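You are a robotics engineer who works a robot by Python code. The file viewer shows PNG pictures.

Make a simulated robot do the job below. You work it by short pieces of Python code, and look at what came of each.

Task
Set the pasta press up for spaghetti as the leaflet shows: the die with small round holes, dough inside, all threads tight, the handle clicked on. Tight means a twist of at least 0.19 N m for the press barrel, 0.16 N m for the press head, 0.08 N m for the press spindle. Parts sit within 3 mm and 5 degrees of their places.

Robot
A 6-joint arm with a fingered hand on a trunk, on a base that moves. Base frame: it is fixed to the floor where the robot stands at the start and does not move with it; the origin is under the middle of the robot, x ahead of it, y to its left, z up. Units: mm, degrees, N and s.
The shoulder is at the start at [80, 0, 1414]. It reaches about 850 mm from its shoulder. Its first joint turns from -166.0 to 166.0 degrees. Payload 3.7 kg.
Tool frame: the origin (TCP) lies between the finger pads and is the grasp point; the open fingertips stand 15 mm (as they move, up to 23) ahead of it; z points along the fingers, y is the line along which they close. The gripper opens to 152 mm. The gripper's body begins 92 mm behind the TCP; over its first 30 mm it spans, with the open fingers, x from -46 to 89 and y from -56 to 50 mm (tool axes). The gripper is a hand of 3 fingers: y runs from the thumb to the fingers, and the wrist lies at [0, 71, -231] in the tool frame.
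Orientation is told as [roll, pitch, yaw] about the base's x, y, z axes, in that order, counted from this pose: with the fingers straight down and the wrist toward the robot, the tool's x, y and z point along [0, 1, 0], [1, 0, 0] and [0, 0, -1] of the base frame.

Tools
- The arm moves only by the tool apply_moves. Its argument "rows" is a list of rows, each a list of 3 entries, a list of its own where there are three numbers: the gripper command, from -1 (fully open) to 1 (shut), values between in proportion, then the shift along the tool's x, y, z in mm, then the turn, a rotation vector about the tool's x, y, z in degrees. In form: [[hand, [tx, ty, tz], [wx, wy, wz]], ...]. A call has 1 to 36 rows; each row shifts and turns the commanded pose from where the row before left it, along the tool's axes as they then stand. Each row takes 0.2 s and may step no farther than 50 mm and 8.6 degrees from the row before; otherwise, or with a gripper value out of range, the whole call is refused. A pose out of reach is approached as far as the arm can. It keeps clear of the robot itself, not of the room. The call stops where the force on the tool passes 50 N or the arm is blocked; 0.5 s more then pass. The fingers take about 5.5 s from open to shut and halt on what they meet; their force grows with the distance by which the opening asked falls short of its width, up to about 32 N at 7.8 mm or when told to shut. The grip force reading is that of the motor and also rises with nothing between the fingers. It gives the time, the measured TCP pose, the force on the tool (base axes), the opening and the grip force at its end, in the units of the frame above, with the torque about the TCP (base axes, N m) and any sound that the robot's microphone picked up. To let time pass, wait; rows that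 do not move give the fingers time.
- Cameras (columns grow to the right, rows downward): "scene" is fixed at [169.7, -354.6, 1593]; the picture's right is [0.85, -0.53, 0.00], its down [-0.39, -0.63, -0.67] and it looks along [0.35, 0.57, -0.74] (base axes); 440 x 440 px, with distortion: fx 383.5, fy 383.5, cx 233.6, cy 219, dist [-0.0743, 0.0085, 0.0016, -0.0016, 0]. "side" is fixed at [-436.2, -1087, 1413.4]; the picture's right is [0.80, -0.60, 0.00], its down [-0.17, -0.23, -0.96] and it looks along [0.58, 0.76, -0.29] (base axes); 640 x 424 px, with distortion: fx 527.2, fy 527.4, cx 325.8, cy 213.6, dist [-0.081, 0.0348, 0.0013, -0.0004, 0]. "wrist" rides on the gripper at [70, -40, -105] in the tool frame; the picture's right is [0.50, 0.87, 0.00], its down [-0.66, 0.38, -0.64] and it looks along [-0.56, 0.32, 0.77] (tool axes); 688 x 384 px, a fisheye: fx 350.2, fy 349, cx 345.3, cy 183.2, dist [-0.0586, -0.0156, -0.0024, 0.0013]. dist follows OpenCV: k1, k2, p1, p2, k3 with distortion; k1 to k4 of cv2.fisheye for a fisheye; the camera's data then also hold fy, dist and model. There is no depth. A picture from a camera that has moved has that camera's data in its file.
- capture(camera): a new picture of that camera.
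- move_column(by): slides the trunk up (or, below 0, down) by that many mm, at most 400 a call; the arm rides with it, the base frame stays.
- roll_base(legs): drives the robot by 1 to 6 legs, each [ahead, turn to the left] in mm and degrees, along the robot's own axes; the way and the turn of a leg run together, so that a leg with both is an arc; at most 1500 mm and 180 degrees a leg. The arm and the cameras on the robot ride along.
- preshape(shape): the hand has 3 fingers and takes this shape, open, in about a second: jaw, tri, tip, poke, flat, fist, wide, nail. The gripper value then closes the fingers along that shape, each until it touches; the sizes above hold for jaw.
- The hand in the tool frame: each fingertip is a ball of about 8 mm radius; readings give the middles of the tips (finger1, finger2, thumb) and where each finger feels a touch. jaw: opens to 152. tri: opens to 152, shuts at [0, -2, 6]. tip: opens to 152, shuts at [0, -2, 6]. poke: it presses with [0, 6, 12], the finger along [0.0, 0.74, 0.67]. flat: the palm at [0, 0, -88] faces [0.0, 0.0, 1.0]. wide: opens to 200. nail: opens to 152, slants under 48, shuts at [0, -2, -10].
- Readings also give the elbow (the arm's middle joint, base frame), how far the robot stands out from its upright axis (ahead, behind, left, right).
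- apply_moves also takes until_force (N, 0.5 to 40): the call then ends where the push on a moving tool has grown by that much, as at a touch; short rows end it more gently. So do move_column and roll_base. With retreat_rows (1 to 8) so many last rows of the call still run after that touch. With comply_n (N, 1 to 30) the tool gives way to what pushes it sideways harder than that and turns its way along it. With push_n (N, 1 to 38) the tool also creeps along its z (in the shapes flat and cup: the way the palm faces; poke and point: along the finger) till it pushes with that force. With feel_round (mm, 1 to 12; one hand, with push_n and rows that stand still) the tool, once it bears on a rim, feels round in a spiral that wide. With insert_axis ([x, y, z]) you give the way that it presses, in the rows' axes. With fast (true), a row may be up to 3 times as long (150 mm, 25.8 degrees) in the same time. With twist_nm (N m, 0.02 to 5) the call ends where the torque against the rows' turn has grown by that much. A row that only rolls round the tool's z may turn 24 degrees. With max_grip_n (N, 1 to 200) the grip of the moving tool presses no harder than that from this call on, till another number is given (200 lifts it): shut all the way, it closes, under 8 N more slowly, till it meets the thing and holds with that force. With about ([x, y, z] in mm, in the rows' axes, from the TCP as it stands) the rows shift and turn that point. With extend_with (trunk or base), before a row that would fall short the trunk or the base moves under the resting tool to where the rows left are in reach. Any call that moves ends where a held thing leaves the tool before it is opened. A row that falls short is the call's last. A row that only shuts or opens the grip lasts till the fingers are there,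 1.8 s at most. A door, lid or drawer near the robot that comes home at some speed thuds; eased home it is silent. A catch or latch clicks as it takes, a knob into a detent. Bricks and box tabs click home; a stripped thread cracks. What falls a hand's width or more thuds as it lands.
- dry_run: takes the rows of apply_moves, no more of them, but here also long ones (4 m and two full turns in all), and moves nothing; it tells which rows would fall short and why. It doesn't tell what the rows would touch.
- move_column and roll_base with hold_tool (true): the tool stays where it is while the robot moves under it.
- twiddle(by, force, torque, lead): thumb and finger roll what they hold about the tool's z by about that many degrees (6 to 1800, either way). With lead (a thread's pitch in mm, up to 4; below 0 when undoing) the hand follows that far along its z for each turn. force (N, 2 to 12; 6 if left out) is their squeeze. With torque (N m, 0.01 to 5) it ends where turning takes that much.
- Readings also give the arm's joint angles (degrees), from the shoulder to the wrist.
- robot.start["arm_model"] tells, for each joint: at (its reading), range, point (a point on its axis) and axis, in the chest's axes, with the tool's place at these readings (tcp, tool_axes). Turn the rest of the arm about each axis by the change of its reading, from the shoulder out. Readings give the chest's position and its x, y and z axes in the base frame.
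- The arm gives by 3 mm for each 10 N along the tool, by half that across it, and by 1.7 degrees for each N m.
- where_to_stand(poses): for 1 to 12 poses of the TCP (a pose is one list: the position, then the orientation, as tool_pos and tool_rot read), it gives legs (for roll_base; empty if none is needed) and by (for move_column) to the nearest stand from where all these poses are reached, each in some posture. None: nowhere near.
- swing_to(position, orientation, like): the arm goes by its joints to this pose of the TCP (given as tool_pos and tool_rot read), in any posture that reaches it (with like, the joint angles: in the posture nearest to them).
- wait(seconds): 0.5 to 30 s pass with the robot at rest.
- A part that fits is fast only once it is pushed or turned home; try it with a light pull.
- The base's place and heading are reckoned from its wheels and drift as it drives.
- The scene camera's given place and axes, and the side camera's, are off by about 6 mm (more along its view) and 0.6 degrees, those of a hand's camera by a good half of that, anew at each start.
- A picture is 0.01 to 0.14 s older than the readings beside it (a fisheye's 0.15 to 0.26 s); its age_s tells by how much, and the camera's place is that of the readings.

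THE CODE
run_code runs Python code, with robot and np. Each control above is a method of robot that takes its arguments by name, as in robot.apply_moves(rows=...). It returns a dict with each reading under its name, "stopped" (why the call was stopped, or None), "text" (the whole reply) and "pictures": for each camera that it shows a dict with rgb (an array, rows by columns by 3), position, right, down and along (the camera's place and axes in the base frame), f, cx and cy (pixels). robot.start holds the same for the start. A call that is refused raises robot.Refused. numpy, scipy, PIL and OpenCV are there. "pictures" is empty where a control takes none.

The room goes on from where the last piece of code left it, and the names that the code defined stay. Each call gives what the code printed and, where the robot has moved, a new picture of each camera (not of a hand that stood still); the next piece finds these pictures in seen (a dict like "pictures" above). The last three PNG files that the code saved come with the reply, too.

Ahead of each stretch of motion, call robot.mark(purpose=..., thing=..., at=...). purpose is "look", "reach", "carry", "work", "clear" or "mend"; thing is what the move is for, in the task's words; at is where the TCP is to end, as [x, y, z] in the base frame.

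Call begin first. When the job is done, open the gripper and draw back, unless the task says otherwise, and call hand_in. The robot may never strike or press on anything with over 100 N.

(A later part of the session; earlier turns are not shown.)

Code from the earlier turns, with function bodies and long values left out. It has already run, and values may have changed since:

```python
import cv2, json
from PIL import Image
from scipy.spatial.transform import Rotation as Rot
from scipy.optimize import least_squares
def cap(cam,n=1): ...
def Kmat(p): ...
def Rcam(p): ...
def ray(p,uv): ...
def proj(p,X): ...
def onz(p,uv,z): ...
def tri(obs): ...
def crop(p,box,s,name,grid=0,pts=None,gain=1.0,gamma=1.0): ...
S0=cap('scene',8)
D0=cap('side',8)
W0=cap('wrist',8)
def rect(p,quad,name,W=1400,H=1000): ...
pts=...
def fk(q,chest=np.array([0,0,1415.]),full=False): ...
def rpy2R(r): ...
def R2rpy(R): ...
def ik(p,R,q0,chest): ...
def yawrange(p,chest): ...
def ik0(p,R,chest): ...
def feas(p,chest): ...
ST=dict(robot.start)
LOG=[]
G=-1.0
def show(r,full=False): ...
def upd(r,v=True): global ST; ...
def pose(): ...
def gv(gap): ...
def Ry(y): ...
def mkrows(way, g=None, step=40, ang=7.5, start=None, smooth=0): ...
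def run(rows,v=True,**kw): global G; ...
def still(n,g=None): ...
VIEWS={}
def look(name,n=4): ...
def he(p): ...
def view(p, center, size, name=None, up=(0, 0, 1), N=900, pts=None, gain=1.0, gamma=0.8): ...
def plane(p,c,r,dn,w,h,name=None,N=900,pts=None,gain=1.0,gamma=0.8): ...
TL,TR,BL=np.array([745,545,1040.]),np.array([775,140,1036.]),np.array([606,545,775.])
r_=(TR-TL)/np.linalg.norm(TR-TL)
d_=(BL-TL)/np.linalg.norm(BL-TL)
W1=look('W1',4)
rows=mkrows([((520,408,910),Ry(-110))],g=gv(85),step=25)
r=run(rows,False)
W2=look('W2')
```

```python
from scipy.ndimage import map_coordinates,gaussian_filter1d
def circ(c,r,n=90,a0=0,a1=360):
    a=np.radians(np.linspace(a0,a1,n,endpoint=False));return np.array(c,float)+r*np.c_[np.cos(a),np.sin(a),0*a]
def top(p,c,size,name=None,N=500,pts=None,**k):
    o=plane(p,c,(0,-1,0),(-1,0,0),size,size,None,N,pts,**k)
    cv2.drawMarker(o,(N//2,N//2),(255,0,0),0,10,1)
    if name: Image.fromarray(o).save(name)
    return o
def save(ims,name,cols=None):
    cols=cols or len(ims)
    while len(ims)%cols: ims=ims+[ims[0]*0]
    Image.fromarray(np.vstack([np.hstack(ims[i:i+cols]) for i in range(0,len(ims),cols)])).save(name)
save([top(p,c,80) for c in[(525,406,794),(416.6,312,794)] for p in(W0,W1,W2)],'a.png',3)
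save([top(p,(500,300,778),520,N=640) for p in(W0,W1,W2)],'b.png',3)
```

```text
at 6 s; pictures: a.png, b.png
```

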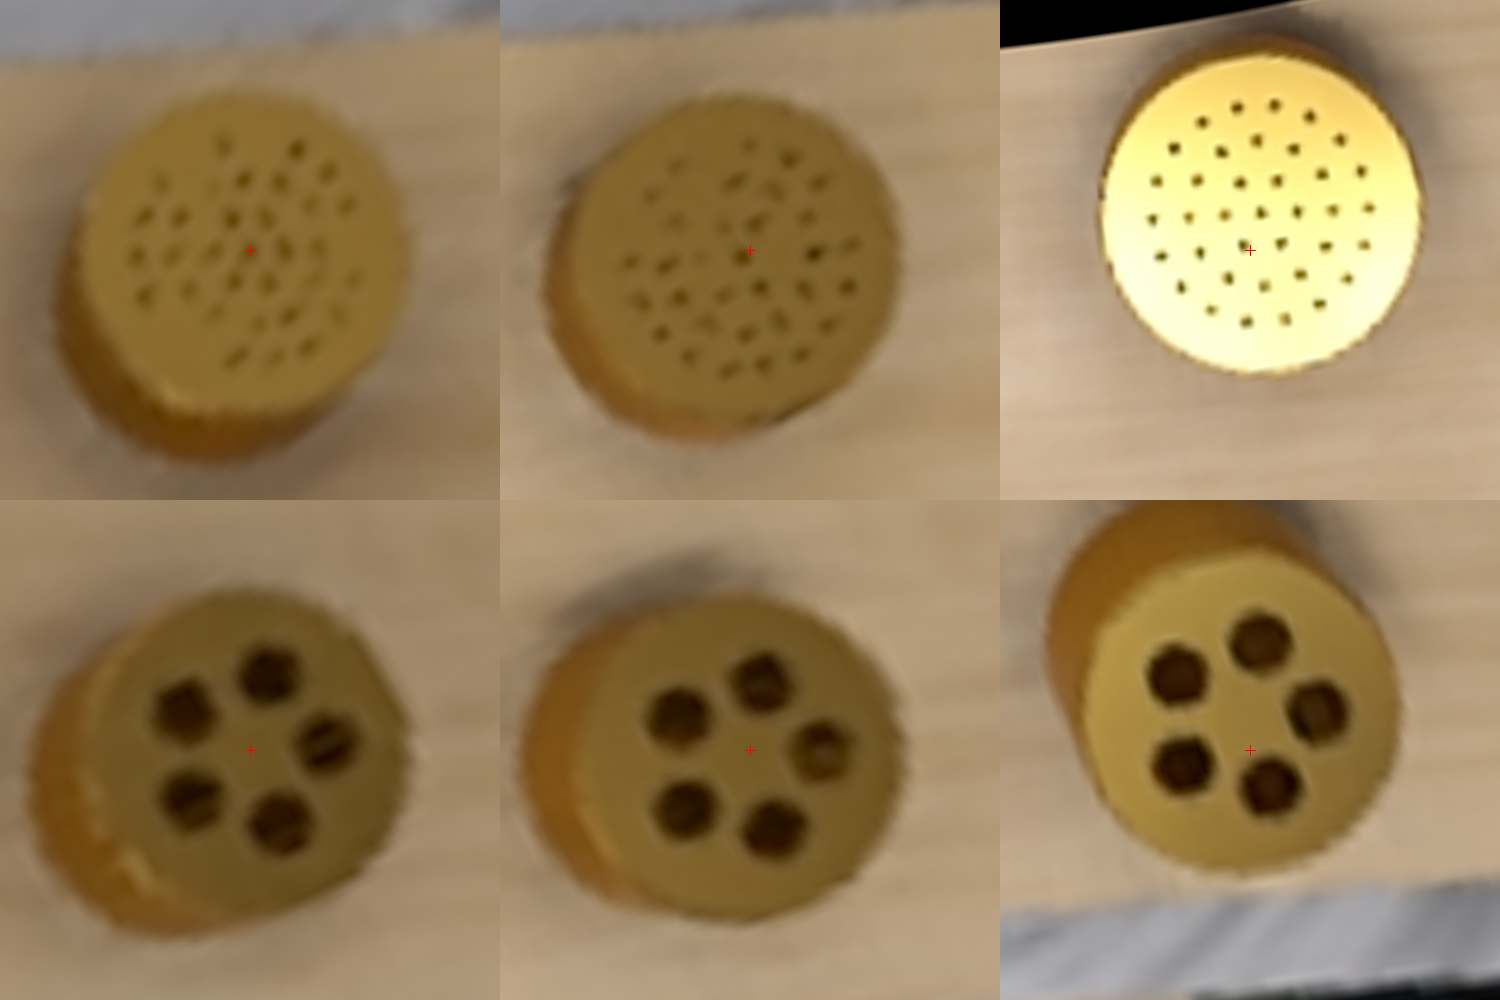

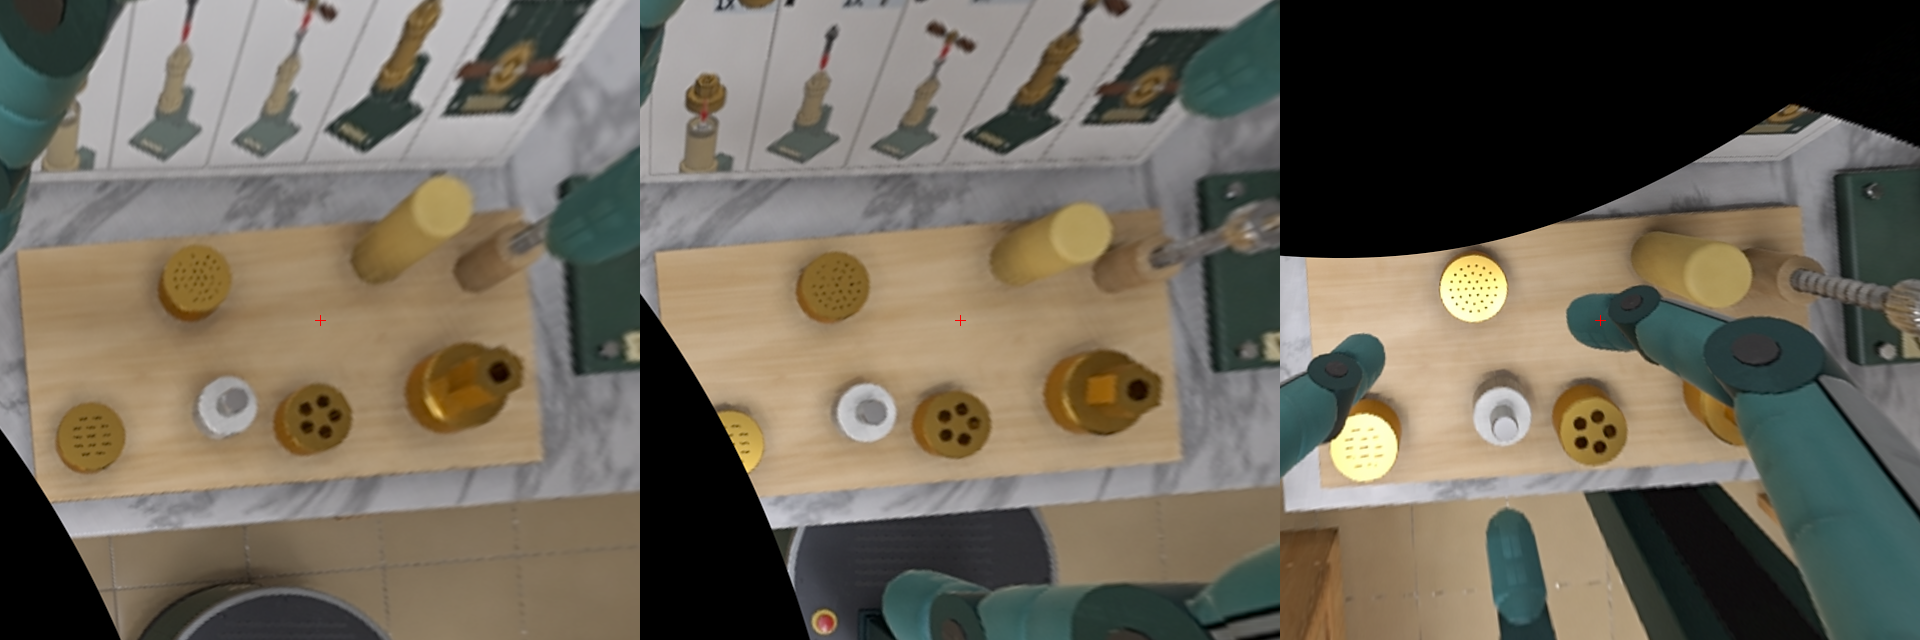

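```python
W0['tips']=np.array(robot.start['fingertips']);W1['tips']=W0['tips'];W2['tips']=np.array(ST['fingertips'])
print([np.round(he(p)[1],4) for p in (W0,W1,W2)])
RC=he(W0)[1];TC=np.array([70,-40.3,-105.3])
def toolcam(p,x=np.zeros(6)):
    q=dict(p);R=RC@Rot.from_rotvec(np.radians(x[3:])).as_matrix()
    q['position']=TC+x[:3];q['right'],q['down'],q['along']=R.T;return q
def sph(p,c,r,n=72):
    d=c-p['position'];L=np.linalg.norm(d);d=d/L;a=np.cross(p['down'],d);a/=np.linalg.norm(a);b=np.cross(d,a)
    t=np.radians(np.arange(n)*360/n);return c+r*L/np.sqrt(L*L-r*r)*(np.cos(t)[:,None]*a+np.sin(t)[:,None]*b)
ims=[]
for p in (W0,W2):
    q=toolcam(p)
    for c in p['tips']:
        u,v=proj(q,c);ims.append(crop(p,(u-40,v-40,u+40,v+40),6,None,10,pts=proj(q,sph(q,c,8.3)),gamma=.7))
save(ims,'a.png',3)
```

```text
[array([[ 0.5 , -0.66, -0.56],
       [ 0.87,  0.38,  0.32],
       [-0.  , -0.65,  0.76]]), array([[ 0.5 , -0.66, -0.56],
       [ 0.87,  0.38,  0.32],
       [ 0.  , -0.64,  0.76]]), array([[ 0.5 , -0.66, -0.56],
       [ 0.86,  0.39,  0.32],
       [ 0.  , -0.65,  0.76]])]
at 6 s; pictures: a.png
```

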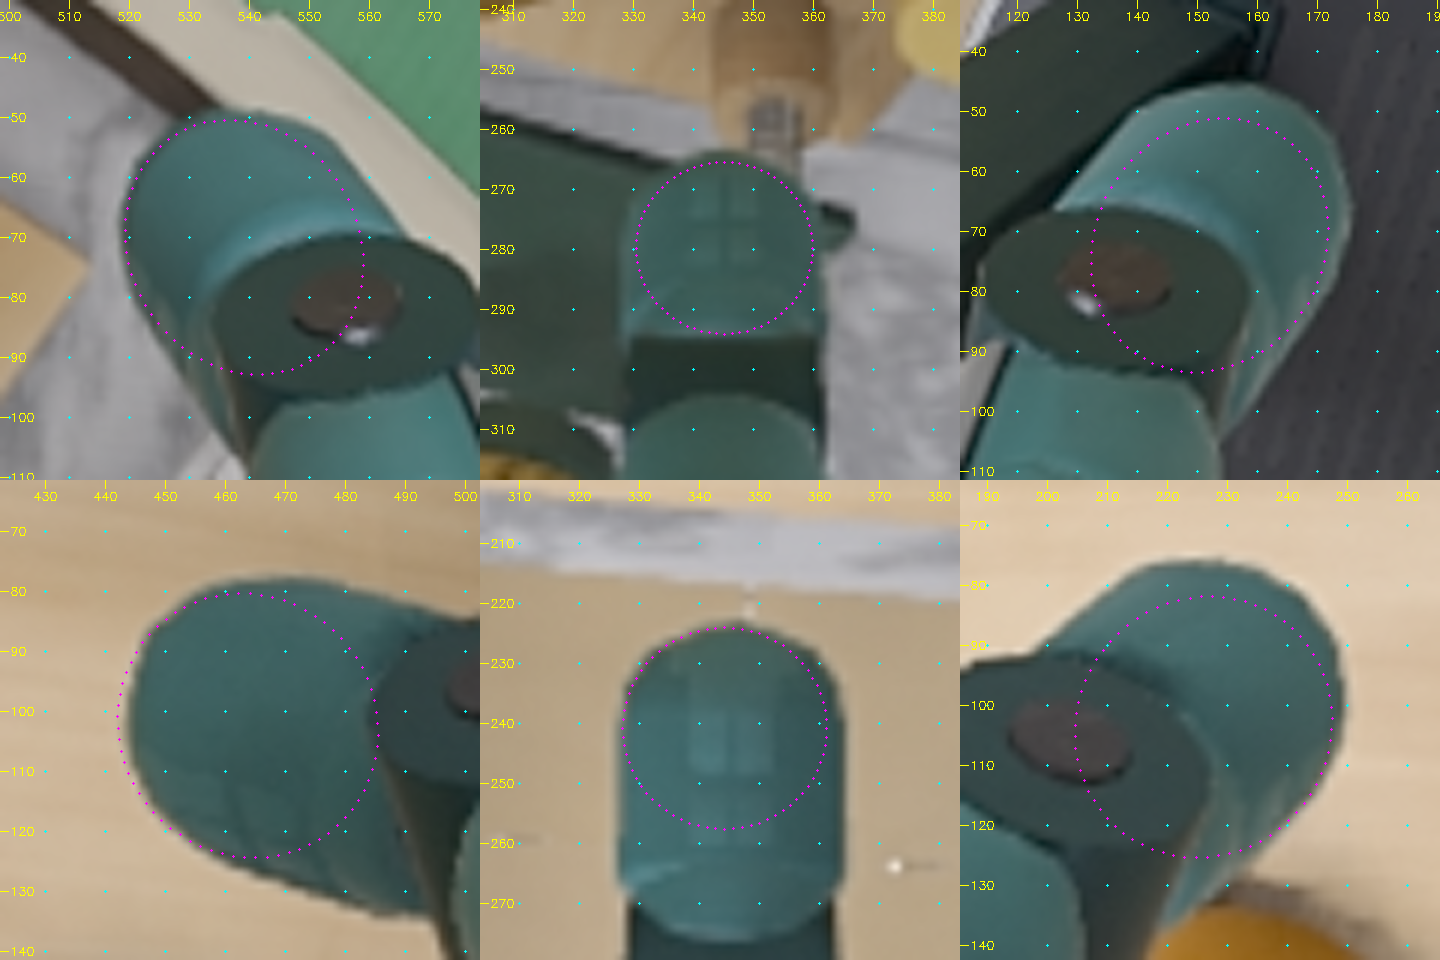

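```python
VIEWS['S']=S0;VIEWS['D']=D0
OBS={}
for k,o in pts.items():
    for p,uv in o: OBS[(k,'S' if p is S0 else 'D' if p is D0 else 'W0')]=np.array(uv,float)
def pick(k,vn,c,size,px,N=500,p=None):
    p=VIEWS[vn] if p is None else p
    s=size/N;X=np.array(c,float)+np.array([-(px[1]-N/2)*s,-(px[0]-N/2)*s,0]);OBS[(k,vn)]=proj(p,X);return X
for vn,px in zip(('W0','W1','W2'),[(248,250),(241,256),(261.5,212.5)]): pick('dieS',vn,(525,406,794),80,px)
for vn,px in zip(('W0','W1','W2'),[(250.4,251),(244.6,258.2),(242.2,216.4)]): pick('die5',vn,(416.6,312,794),80,px)
for k in('dieS','die5'): print(tri([(VIEWS[v],OBS[(k,v)]) for v in('W1','W2')]))
C={'piston':(425,380,798),'dough':(550,251,830),'boardFR':(594,130,772),'scrNL':(478,63,777),'scrFL':(606,74,777),'spTop':(537,160,886)}
save([top(p,c,60,N=320) for p in(W0,W1,W2) for c in C.values()],'a.png',6)
C2={'head':(442,194,812),'ring':(537,4,866),'boardNR':(388,112,772),'boardFL':(554,545,772),'boardNL':(350,522,772),'dieL':(402,488,786)}
save([top(p,c,80,N=320) for p in(W0,W1,W2) for c in C2.values()],'b.png',6)
```

```text
(array([527.44, 403.04, 783.09]), [array([ 0.2, -0.1]), array([0.3, 0.3])])
(array([415.48, 308.73, 786.56]), [array([ 0.4, -0.5]), array([0.7, 0.6])])
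at 6 s; pictures: a.png, b.png
```

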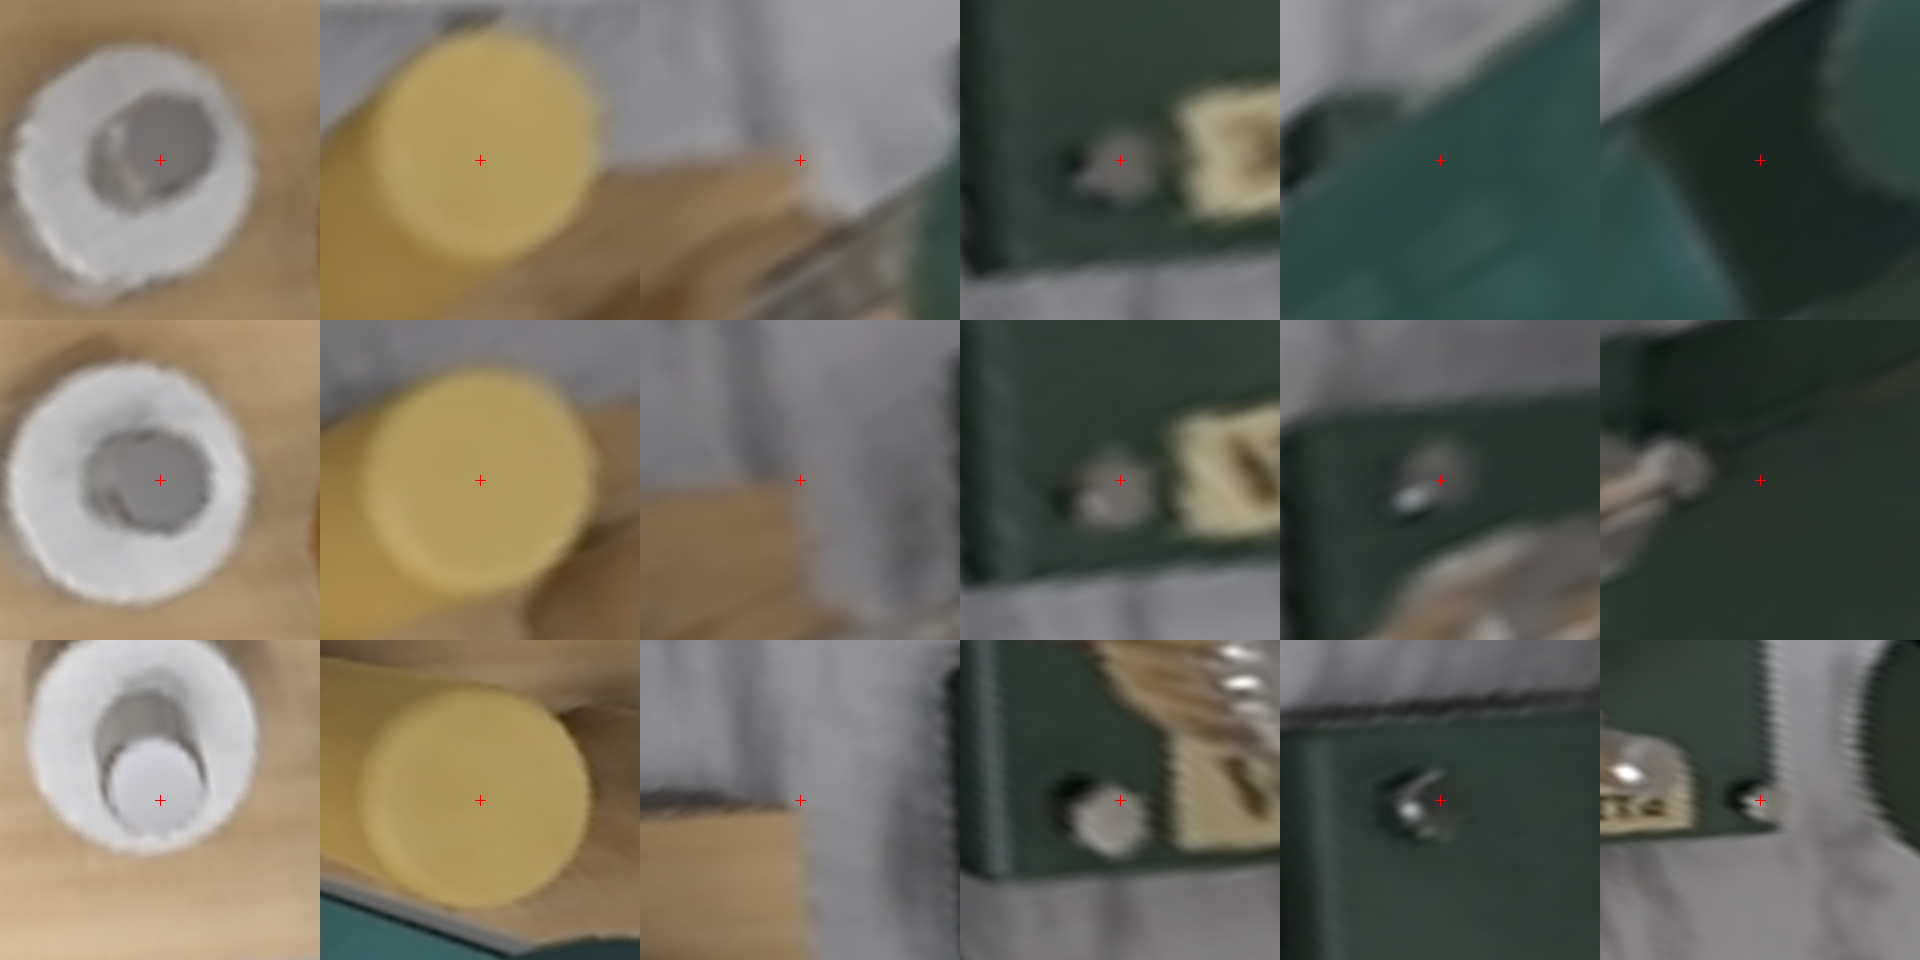

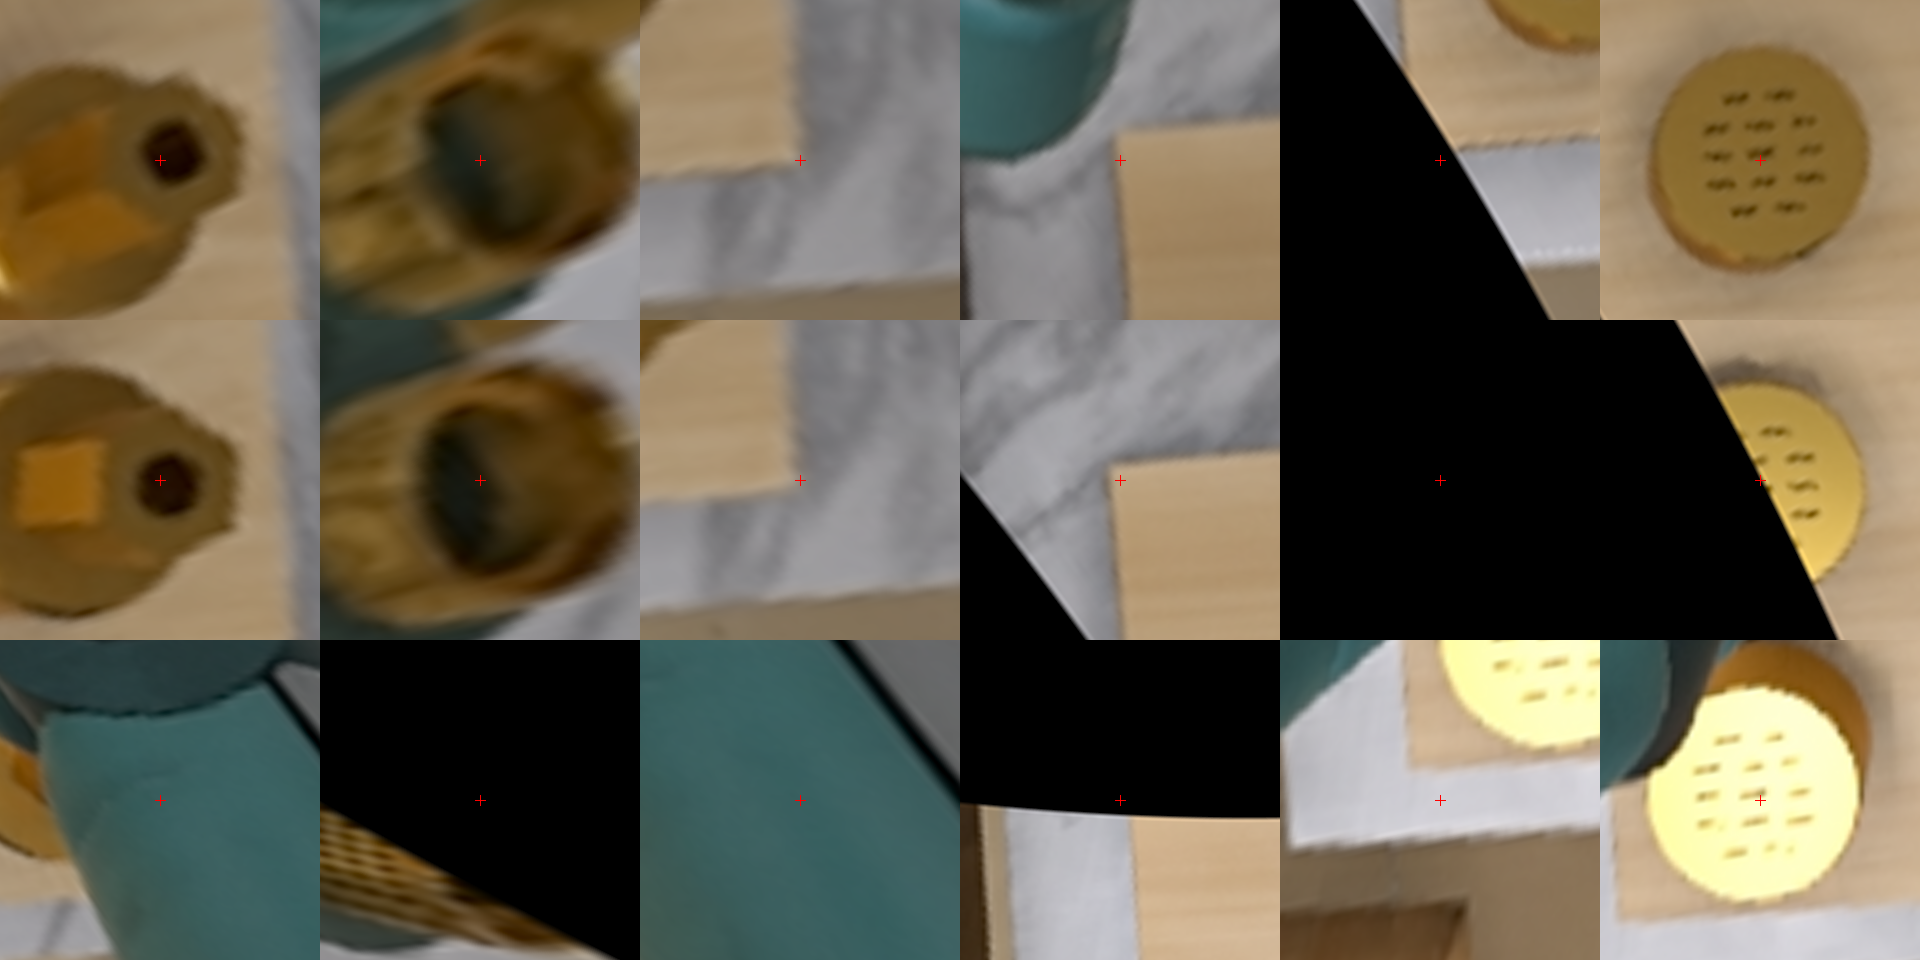

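```python
PK={'piston':[(168,141),(162,163),(156,147)],'dough':[(168,147),(158,163),(155,158)],'boardFR':[(163,145),(160,160),(160,167)],'scrNL':[(160,165),(152,172),(149,180)],'scrFL':[None,(155,159),(150,165)],'spTop':[None,(78,148),None]}
for k,l in PK.items():
    for vn,px in zip(('W0','W1','W2'),l):
        if px: pick(k,vn,C[k],60,px,320)
PK={'head':[(172,154),(168,166),None],'boardNR':[(163,163),(158,167),None],'boardFL':[(155,132),(151,143),None],'boardNL':[None,None,(130,130)],'dieL':[(162,153),None,(154,155)]}
for k,l in PK.items():
    for vn,px in zip(('W0','W1','W2'),l):
        if px: pick(k,vn,C2[k],80,px,320)
pick('scrNR','W2',C['spTop'],60,(164,163),320)
OBS.pop(('ring','W0'))
def adj(p,x):
    q=dict(p);R=Rcam(p);q['position']=np.array(p['position'])+R@x[:3];R=R@Rot.from_rotvec(np.radians(x[3:6])).as_matrix()
    q['right'],q['down'],q['along']=R.T;return q
TIPOBS=[(W0['tips'][0],(539.5,70.5)),(W0['tips'][1],(345,278.5)),(W0['tips'][2],(153.5,68.5)),(W2['tips'][0],(465,102)),(W2['tips'][1],(345.3,240.5)),(W2['tips'][2],(226.5,99.5))]
SAME=[['boardNR','boardFR','boardFL','boardNL'],['dieS','dieL','die5'],['scrNL','scrNR','scrFR','scrFL'],['hL','hR'],['postA','postB'],['leafTL','leafTR']]
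ZFIX={}
def BA(pr=True):
    global HE,CV,X3
    vs=sorted({v for k,v in OBS});ks=sorted({k for k,v in OBS if sum(1 for kk,_ in OBS if kk==k)>1})
    X0=np.array([tri([(VIEWS[v],OBS[(k,v)]) for v in vs if (k,v) in OBS])[0] for k in ks])
    ob={v:([i for i,k in enumerate(ks) if (k,v) in OBS],np.array([OBS[(k,v)] for k in ks if (k,v) in OBS])) for v in vs}
    tc=toolcam(W0)
    def cams(x): return {v:adj(VIEWS[v],x[6+6*i:12+6*i]+(x[:6] if v[0]=='W' else 0)) for i,v in enumerate(vs)}
    def f(x):
        X=x[6+6*len(vs):].reshape(-1,3);c=cams(x);r=[x[:3]/2,x[3:6]/.3]
        for i,v in enumerate(vs):
            s=(8,.6) if v in 'SD' else (3,.3) if v=='W0' else (.7,.12)
            r+=[x[6+6*i:9+6*i]/s[0],x[9+6*i:12+6*i]/s[1]]
            if len(ob[v][0]): r.append(((proj(c[v],X[ob[v][0]])-ob[v][1])/.35).ravel())
        r.append(((proj(adj(tc,x[:6]),[t[0] for t in TIPOBS])-[t[1] for t in TIPOBS])/1.5).ravel())
        for g in SAME:
            z=X[[ks.index(k) for k in g if k in ks],2];r.append((z-z.mean())/.3)
        for k,z in ZFIX.items(): r.append([(X[ks.index(k),2]-z)/.7])
        return np.concatenate(r)
    s=least_squares(f,np.r_[np.zeros(6+6*len(vs)),X0.ravel()],loss='soft_l1',f_scale=2)
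    x=s.x;HE=x[:6];CV=cams(x);X3=dict(zip(ks,x[6+6*len(vs):].reshape(-1,3)))
    print('cost',s.cost,'HE',HE)
    if pr:
        for i,v in enumerate(vs): print(v,x[6+6*i:12+6*i])
        for k in ks: print(k,X3[k],{v:round(float(np.linalg.norm(proj(CV[v],X3[k])-OBS[(k,v)])),1) for v in vs if (k,v) in OBS})
BA()
```

```text
cost 49.89420502420447 HE [-0.83  1.24  0.48  0.16  0.26 -0.35]
D [-6.47 -2.76 -5.32 -0.44  0.43  0.09]
S [  1.28   0.27 -11.52  -0.12  -0.1   -0.12]
W0 [-1.04 -1.28  0.01  0.03 -0.11  0.05]
W1 [ 0.45  0.07  0.5   0.03 -0.05  0.2 ]
W2 [-0.19  0.5   0.03 -0.04  0.16 -0.47]
barrelTop [ 651.05 -155.84  870.55] {'D': 0.0, 'S': 0.0}
boardFL [559.18 547.61 769.45] {'D': 2.2, 'S': 0.5, 'W0': 0.2, 'W1': 0.2}
boardFR [595.9  129.63 769.4 ] {'D': 0.3, 'S': 0.7, 'W0': 0.7, 'W1': 0.3, 'W2': 0.3}
boardNL [350.76 528.81 769.16] {'D': 0.7, 'S': 0.8, 'W2': 0.2}
boardNR [387.75 110.4  769.26] {'D': 0.3, 'S': 0.1, 'W0': 0.2, 'W1': 0.3}
die5 [416.87 308.74 787.27] {'D': 0.3, 'S': 0.5, 'W0': 0.1, 'W1': 0.2, 'W2': 0.1}
dieL [401.17 488.03 787.13] {'D': 0.3, 'S': 0.4, 'W0': 0.2, 'W2': 0.1}
dieS [527.31 404.29 786.81] {'D': 0.1, 'S': 0.3, 'W0': 0.4, 'W1': 0.4, 'W2': 0.3}
dough [551.22 251.75 829.1 ] {'D': 0.4, 'S': 0.3, 'W0': 0.3, 'W1': 0.2, 'W2': 0.2}
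hL [836.05 118.21 770.6 ] {'D': 0.1, 'S': 0.0}
hR [855.62 -78.13 770.59] {'D': 0.1, 'S': 0.1}
head [442.28 193.78 812.76] {'D': 0.2, 'S': 0.2, 'W0': 0.1, 'W1': 0.1}
leafBL [619.6  558.32 766.62] {'D': 0.1, 'S': 0.1}
leafTL [ 773.08  569.1  1022.53] {'D': 0.2, 'S': 0.1}
leafTR [ 790.1   147.58 1022.51] {'D': 0.1, 'S': 0.0}
piston [426.14 379.52 797.84] {'D': 0.4, 'S': 0.4, 'W0': 0.4, 'W1': 0.6, 'W2': 0.1}
postA [625.49  24.45 852.95] {'D': 0.6, 'S': 0.4}
postB [627.24  -5.3  852.97] {'D': 0.3, 'S': 0.2}
ring [538.36   3.23 868.26] {'D': 0.1, 'S': 0.1}
scrFL [609.11  74.37 774.11] {'W1': 0.1, 'W2': 0.1}
scrFR [620.8  -54.01 774.11] {'D': 0.1, 'S': 0.1}
scrNL [477.69  62.68 774.21] {'D': 0.4, 'S': 0.1, 'W0': 0.0, 'W1': 0.4, 'W2': 0.2}
scrNR [488.77 -65.84 774.07] {'D': 0.3, 'S': 0.0, 'W2': 0.3}
spTop [543.33 168.1  879.39] {'D': 0.4, 'S': 0.2, 'W1': 0.2}
at 6 s; pictures: none, as the robot has not moved
```

```python
r=run(mkrows([((527.3,403.8,830),Ry(-110),25),((527.3,403.8,797),None,12)],g=gv(72)))
W3=look('W3');print(he(W3)[0],W3['position'])
def cw(p): return adj(p,HE)
save([top(cw(p),(527.3,403.8,786),80,pts=circ((527.3,403.8,786),26)) for p in(W1,W2,W3)],'a.png',3)
crop(W3,(0,0,688,384),2,'b.png',gamma=0.8)
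```

```text
{'stopped': None, 'clock': 8.3, 'tool_pos': [525.9, 403.8, 797.4], 'tool_rot': [0.1, -0.2, -110.0], 'ft_force': [1.2, 0.0, 0.2], 'ft_torque': [0.03, 0.01, 0.02], 'finger_gap': 71.4, 'finger_force': 0.1, 'fingertips': [[37.9, 21.7, 5.7], [-38.2, 22.0, 6.5], [-0.2, -45.0, 6.6]], 'joint angles': [-47.5, 33.6, 0.0, 36.7, 24.5, -35.1, 142.2], "joints allow a turn about the tool's z of": [10.0, -20.0], 'trunk travel left (down, up)': [-774.0, 66.0]}
[  69.57  -40.85 -106.52] [605.2 418.8 903.9]
at 8 s; pictures: scene, wrist, side, a.png, b.png
```

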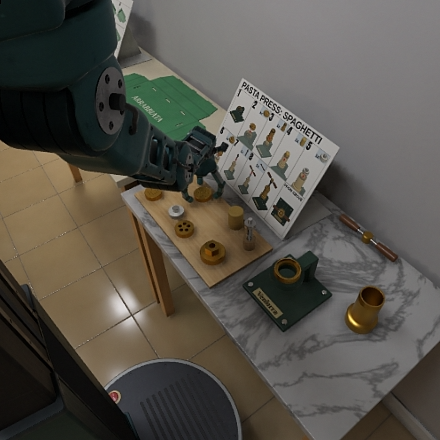

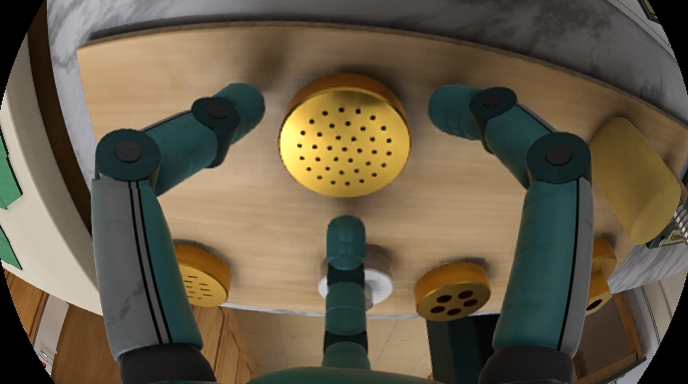

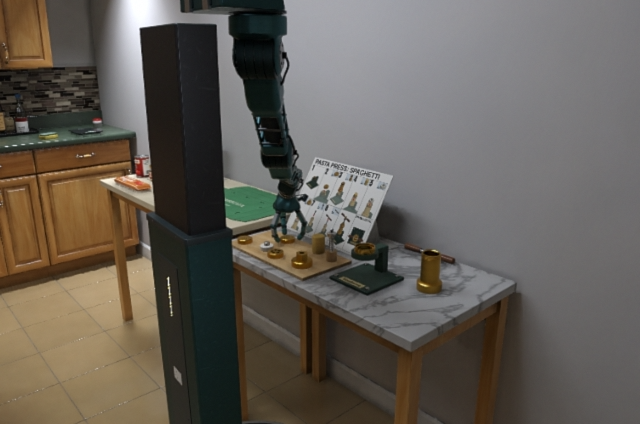

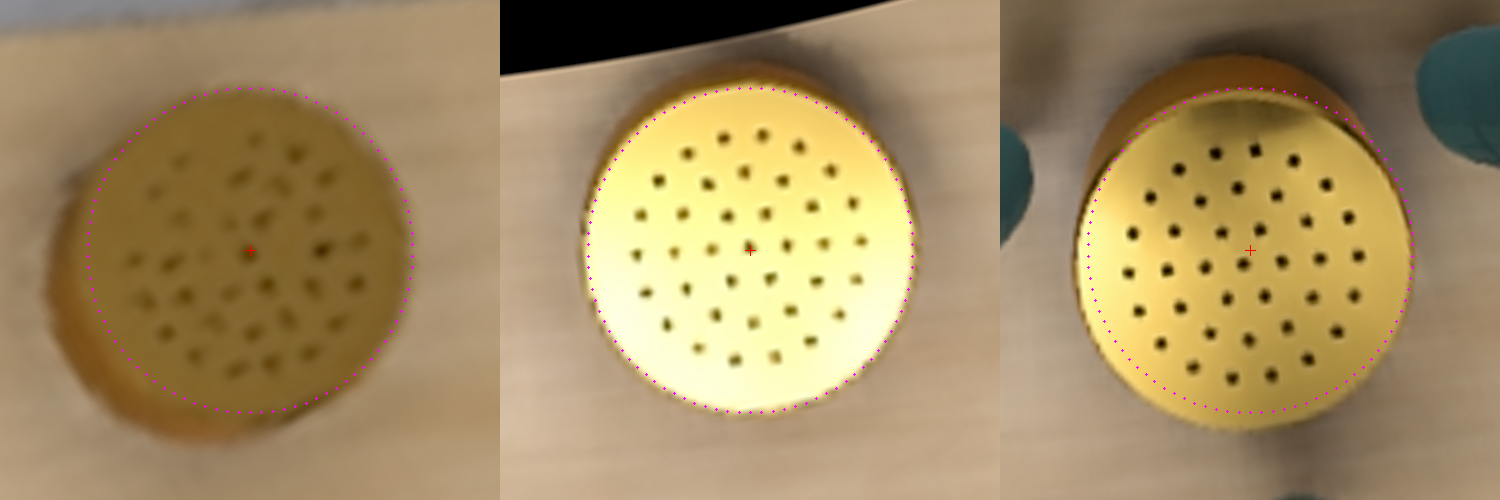

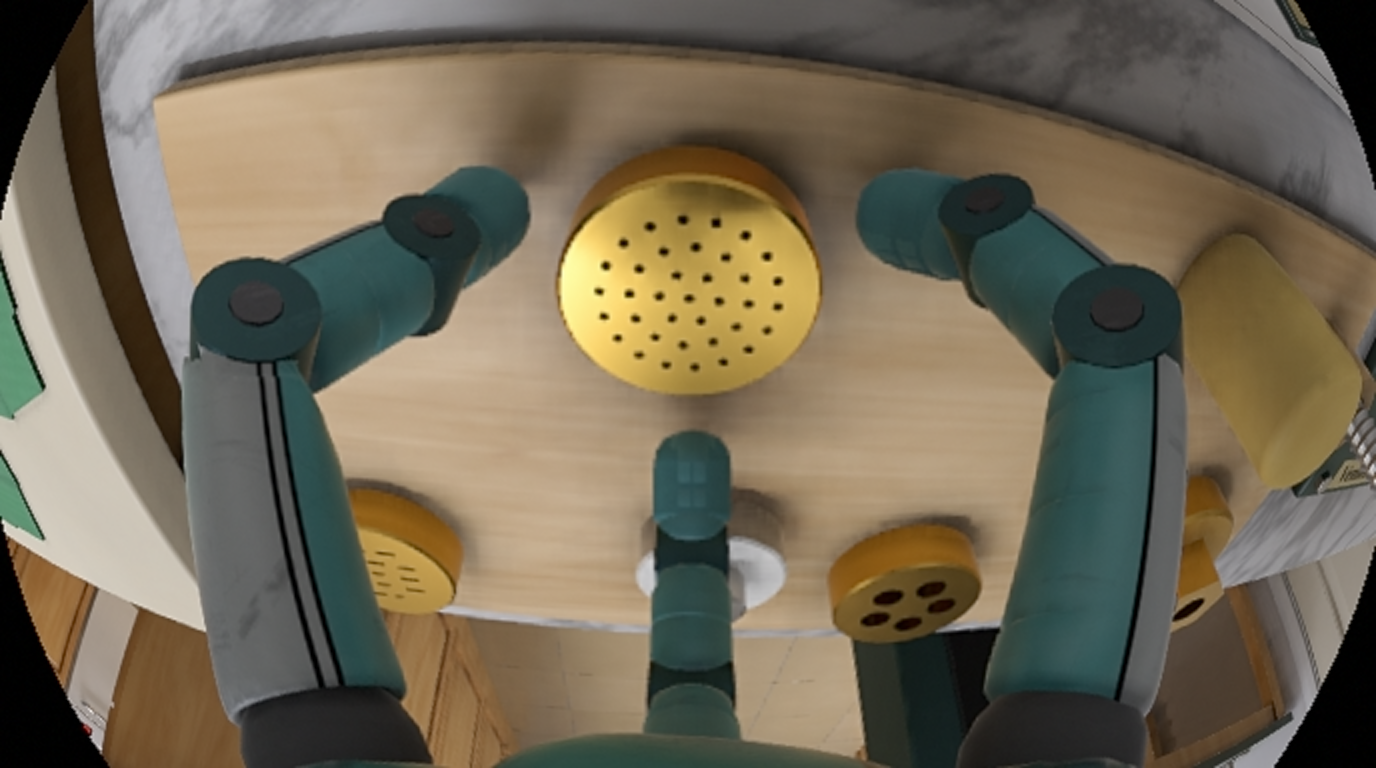

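```python
W0['st']=robot.start;W1['st']=LOG[2];W2['st']=LOG[3];W3['st']=LOG[4]
def look(name,n=4):
    p=cap('wrist',n);p['tool']=pose();p['st']=LOG[-1];p['tips']=np.array(ST['fingertips']);VIEWS[name]=p;return p
def camtool(p):
    R=Rcam(p)@RC.T;return np.array(p['position'])-R@TC,R
def cmp(p):
    s=p['st'];t,R=fk(s['joint angles'],np.zeros(3));A=np.array(s['chest axes']).T
    t=A@t+np.array([s['robot x, y, heading'][0],s['robot x, y, heading'][1],640-s['trunk travel left (down, up)'][0]]);R=A@R
    ct,cR=camtool(p);print('read',p['tool'][0],s['tool_rot'],'cam',ct,R2rpy(cR),'fk',t,R2rpy(R))
for p in(W0,W1,W2,W3):cmp(p)
c=(527.3,403.8,786)
for k,a,b in [('dieS',(249.3,247),(243.7,264)),('dh1',(137,254.5),(129,273)),('dh2',(361.5,241),(358.7,256)),('dh3',(262.5,135),(255.3,150.3)),('dh4',(235.5,360),(232,378))]:
    pick(k,'W2',c,80,a,p=cw(W2));pick(k,'W3',c,80,b,p=cw(W3))
SAME[1]=['dieS','dieL','die5','dh1','dh2','dh3','dh4']
OBS[('boardFL','W3')]=np.array([76.3,49.])
save([top(cw(W3),X3[k],80,N=400) for k in('die5','dieL','dough','boardFL','head','piston')],'a.png',3)
X3o=dict(X3)
```

```text
read [ 342.5  492.1 1055.8] [0.0, 0.0, 0.0] cam [ 340.   493.  1056.3] [0. 0. 0.] fk [ 343.97  491.13 1054.93] [-0.05 -0.    0.  ]
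read [ 455.   495.  1054.5] [0.0, -0.1, 0.4] cam [ 454.83  495.5  1056.08] [ 0.03 -0.02  0.49] fk [ 453.61  495.79 1055.24] [-0.05 -0.05  0.43]
read [520.5 407.9 910.3] [-0.4, -0.1, -110.2] cam [519.4  407.8  910.71] [  -0.49   -0.01 -109.96] fk [517.27 408.58 910.47] [  -0.46   -0.08 -110.15]
read [525.9 403.8 797.4] [0.1, -0.2, -110.0] cam [526.23 404.47 798.21] [   0.36   -0.07 -109.96] fk [523.55 403.9  797.12] [   0.13   -0.2  -110.03]
at 8 s; pictures: a.png
```

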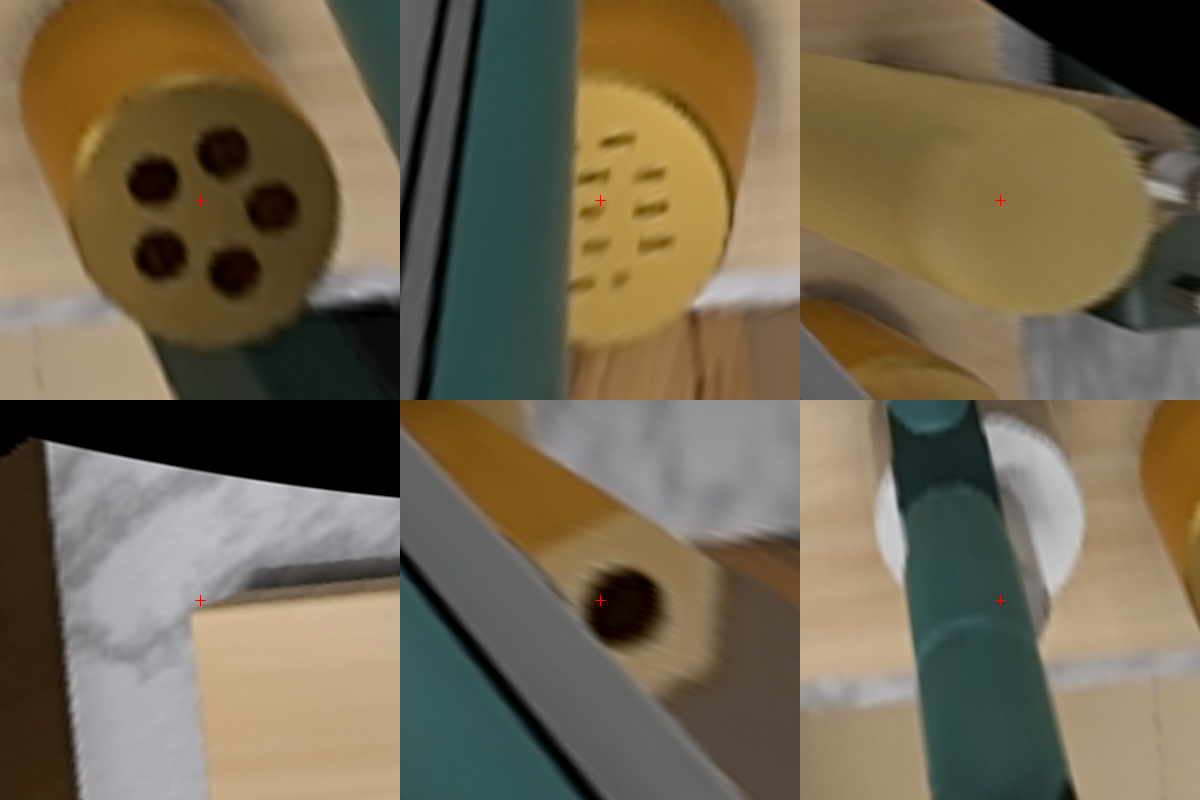

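```python
for k,px in {'die5':(208.6,213.4),'dieL':(193,212),'dough':(232,207),'boardFL':(190,215),'head':(223,206)}.items(): pick(k,'W3',X3o[k],80,px,400,p=cw(W3))
import inspect
def BA(pr=True,sw=(.8,.22)):
    global HE,CV,X3
    vs=sorted({v for k,v in OBS});ks=sorted({k for k,v in OBS if sum(1 for kk,_ in OBS if kk==k)>1})
    X0=np.array([tri([(VIEWS[v],OBS[(k,v)]) for v in vs if (k,v) in OBS])[0] for k in ks])
    ob={v:([i for i,k in enumerate(ks) if (k,v) in OBS],np.array([OBS[(k,v)] for k in ks if (k,v) in OBS])) for v in vs}
    tc=toolcam(W0)
    def cams(x): return {v:adj(VIEWS[v],x[6+6*i:12+6*i]+(x[:6] if v[0]=='W' else 0)) for i,v in enumerate(vs)}
    def f(x):
        X=x[6+6*len(vs):].reshape(-1,3);c=cams(x);r=[x[:3]/2,x[3:6]/.3]
        for i,v in enumerate(vs):
            s=(8,.6) if v in 'SD' else (3,.3) if v=='W0' else sw
            r+=[x[6+6*i:9+6*i]/s[0],x[9+6*i:12+6*i]/s[1]]
            if len(ob[v][0]): r.append(((proj(c[v],X[ob[v][0]])-ob[v][1])/.35).ravel())
        r.append(((proj(adj(tc,x[:6]),[t[0] for t in TIPOBS])-[t[1] for t in TIPOBS])/1.5).ravel())
        for g in SAME:
            z=X[[ks.index(k) for k in g if k in ks],2];r.append((z-z.mean())/.3)
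        for k,z in ZFIX.items(): r.append([(X[ks.index(k),2]-z)/.7])
        return np.concatenate(r)
    s=least_squares(f,np.r_[np.zeros(6+6*len(vs)),X0.ravel()],loss='soft_l1',f_scale=2)
    x=s.x;HE=x[:6];CV=cams(x);X3=dict(zip(ks,x[6+6*len(vs):].reshape(-1,3)))
    print('cost',s.cost,'HE',HE)
    if pr:
        for i,v in enumerate(vs): print(v,x[6+6*i:12+6*i])
        for k in ks: print(k,X3[k],{v:round(float(np.linalg.norm(proj(CV[v],X3[k])-OBS[(k,v)])),1) for v in vs if (k,v) in OBS})
BA()
def intool(vn,X):
    c=CV[vn];t=adj(toolcam(W0),HE);return t['position']+Rcam(t)@(Rcam(c).T@(X-c['position']))
print(intool('W3',X3['dieS']))
top(CV['W3'],X3['dieS'],80,'a.png',N=800,pts=np.r_[circ(X3['dieS'],26),circ(X3['dieS']-[0,0,16],26,30,-70,80)])
```

```text
cost 57.08917107048798 HE [-0.29  0.99  0.48  0.06  0.06 -0.4 ]
D [-3.84 -3.22 -2.29 -0.4   0.33  0.05]
S [  2.66  -0.01 -10.6   -0.06  -0.19  -0.19]
W0 [-0.06 -1.51  0.05 -0.01 -0.07 -0.04]
W1 [ 0.59 -0.05  0.79  0.04  0.05  0.08]
W2 [-1.33  1.51 -0.69 -0.03  0.43 -0.47]
W3 [ 0.99 -0.31  0.66 -0.11 -0.22  0.1 ]
barrelTop [ 651.25 -154.61  872.12] {'D': 0.0, 'S': 0.0}
boardFL [557.46 546.95 771.58] {'D': 2.1, 'S': 0.5, 'W0': 0.3, 'W1': 0.6, 'W3': 0.3}
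boardFR [595.73 130.57 771.34] {'D': 0.3, 'S': 0.7, 'W0': 0.5, 'W1': 0.3, 'W2': 0.2}
boardNL [350.61 528.57 771.15] {'D': 0.7, 'S': 0.8, 'W2': 0.2}
boardNR [388.1  110.67 771.24] {'D': 0.4, 'S': 0.1, 'W0': 0.2, 'W1': 0.4}
dh1 [525.69 422.44 788.91] {'W2': 0.1, 'W3': 0.0}
dh2 [528.22 386.77 788.89] {'W2': 0.0, 'W3': 0.0}
dh3 [544.8  402.73 788.95] {'W2': 0.3, 'W3': 0.1}
dh4 [509.16 406.54 788.84] {'W2': 0.1, 'W3': 0.1}
die5 [416.92 309.12 789.09] {'D': 0.2, 'S': 0.4, 'W0': 0.1, 'W1': 0.3, 'W2': 0.1, 'W3': 0.1}
dieL [401.17 488.32 788.92] {'D': 0.3, 'S': 0.3, 'W0': 0.3, 'W2': 0.5, 'W3': 0.5}
dieS [526.82 404.61 788.59] {'D': 0.2, 'S': 0.4, 'W0': 0.5, 'W1': 0.4, 'W2': 0.3, 'W3': 0.1}
dough [551.14 252.47 830.97] {'D': 0.4, 'S': 0.2, 'W0': 0.4, 'W1': 0.4, 'W2': 0.4, 'W3': 0.4}
hL [835.52 119.4  772.48] {'D': 0.1, 'S': 0.0}
hR [855.29 -76.58 772.46] {'D': 0.1, 'S': 0.1}
head [442.86 193.61 813.65] {'D': 0.4, 'S': 0.4, 'W0': 0.1, 'W1': 0.3, 'W3': 0.2}
leafBL [618.82 558.51 768.59] {'D': 0.1, 'S': 0.1}
leafTL [ 772.01  569.48 1024.05] {'D': 0.2, 'S': 0.1}
leafTR [ 789.35  148.25 1024.02] {'D': 0.1, 'S': 0.0}
piston [426.08 379.8  799.68] {'D': 0.4, 'S': 0.5, 'W0': 0.4, 'W1': 0.5, 'W2': 0.1}
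postA [625.47  25.29 854.61] {'D': 0.6, 'S': 0.4}
postB [627.25  -4.41 854.63] {'D': 0.3, 'S': 0.2}
ring [538.56   3.93 869.85] {'D': 0.1, 'S': 0.0}
scrFL [608.98  75.48 775.97] {'W1': 0.2, 'W2': 0.1}
scrFR [620.9  -53.   775.98] {'D': 0.1, 'S': 0.1}
scrNL [477.86  63.2  776.08] {'D': 0.4, 'S': 0.1, 'W0': 0.1, 'W1': 0.4, 'W2': 0.2}
scrNR [489.06 -65.11 775.94] {'D': 0.3, 'S': 0.1, 'W2': 0.4}
spTop [543.47 168.87 880.69] {'D': 0.4, 'S': 0.3, 'W1': 0.2}
[ 0.57 -0.97  9.08]
at 8 s; pictures: a.png
```

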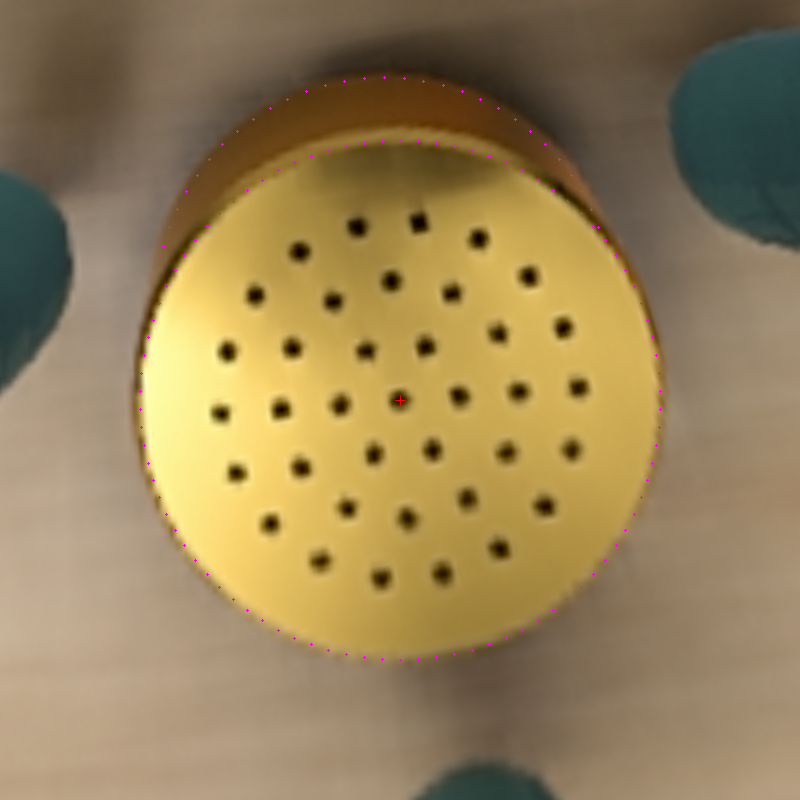

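```python
r=run([[gv(66),[0.4,-0.6,8],[0,0,0]],[1,[0,0,0],[0,0,0]]]+still(2,1),max_grip_n=18)
print(r['text'])
if 48<r['finger_gap']<57:
    robot.mark(purpose='carry',thing='die with small round holes',at=[538,4,882])
    r=run([[1,[0,0,-8],[0,0,0]],[1,[0,0,-16],[0,0,0]],[1,[0,0,-25],[0,0,0]],[1,[0,0,-25],[0,0,0]]])
    W4=look('W4');cmp(W4)
    tc=adj(toolcam(W4),HE)
    plane(tc,(0,0,1),(1,0,0),(0,1,0),80,80,'a.png',N=800,pts=np.r_[circ((0,0,1),18),[[0,0,1]]])
```

```text
{'stopped': None, 'clock': 10.8, 'tool_pos': [527.9, 404.4, 789.5], 'tool_rot': [0.1, -0.2, -110.0], 'ft_force': [0.8, 0.1, -0.1], 'mean force': [0.0, 0.08, -0.17], 'ft_torque': [0.03, 0.0, 0.04], 'finger_gap': 48.3, 'finger_force': 17.7, 'fingertips': [[28.3, 16.2, 6.0], [-26.7, 15.4, 6.1], [-0.6, -31.1, 5.3]], 'touch': [[24.0, 13.0, 5.8], [-22.3, 13.6, 5.3], [1.4, -25.3, 6.6]], 'joint angles': [-47.6, 36.2, 0.0, 29.9, 27.3, -31.2, 138.8], "joints allow a turn about the tool's z of": [10.0, -10.0], 'trunk travel left (down, up)': [-774.0, 66.0]}
clock: 10.8
tool_pos: [527.9, 404.4, 789.5]
tool_rot: [0.1, -0.2, -110.0]
ft_force: [0.8, 0.1, -0.1]
mean force: [0.0, 0.08, -0.17]
ft_torque: [0.03, 0.0, 0.04]
finger_gap: 48.3
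finger_force: 17.7
shape: tip
fingertips: [[28.3, 16.2, 6.0], [-26.7, 15.4, 6.1], [-0.6, -31.1, 5.3]]
touch: [[24.0, 13.0, 5.8], [-22.3, 13.6, 5.3], [1.4, -25.3, 6.6]]
joint angles: [-47.6, 36.2, 0.0, 29.9, 27.3, -31.2, 138.8]
elbow: [353.0, 171.7, 1159.0]
joints allow a turn about the tool's z of: [10.0, -10.0]
trunk travel left (down, up): [-774.0, 66.0]
robot x, y, heading: [116.0, 2.0, 0.5]
stands out: [520.0, 268.0, 475.0, 304.0]
chest position: [119.7, 0.8, 1413.7]
chest axes: [[1.0, 0.0076, -0.0003], [-0.0076, 1.0, -0.0004], [0.0003, 0.0004, 1.0]]
{'stopped': 'stopped in row 4: the held thing left the tool; the commanded pose is now the measured one', 'clock': 12.2, 'tool_pos': [528.5, 405.0, 864.2], 'tool_rot': [0.1, -0.2, -110.0], 'ft_force': [0.9, -0.6, -0.6], 'ft_torque': [-0.01, -0.01, -0.02], 'finger_gap': 15.3, 'finger_force': 0.1, 'fingertips': [[14.7, 9.0, 6.5], [-14.9, 9.5, 5.9], [-0.6, -18.1, 6.7]], 'joint angles': [-47.5, 28.3, 0.0, 61.8, 17.3, -53.6, 152.1], "joints allow a turn about the tool's z of": [10.0, -60.0], 'trunk travel left (down, up)': [-774.0, 66.0], 'stopped in row 4': 'the held thing left the tool; the commanded pose is now the measured one'}
read [528.5 405.  864.2] [0.1, -0.2, -110.0] cam [527.74 404.72 867.36] [   0.27   -0.12 -109.95] fk [524.79 405.47 864.72] [   0.16   -0.13 -109.94]
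at 13 s; pictures: scene, wrist, side, a.png
```

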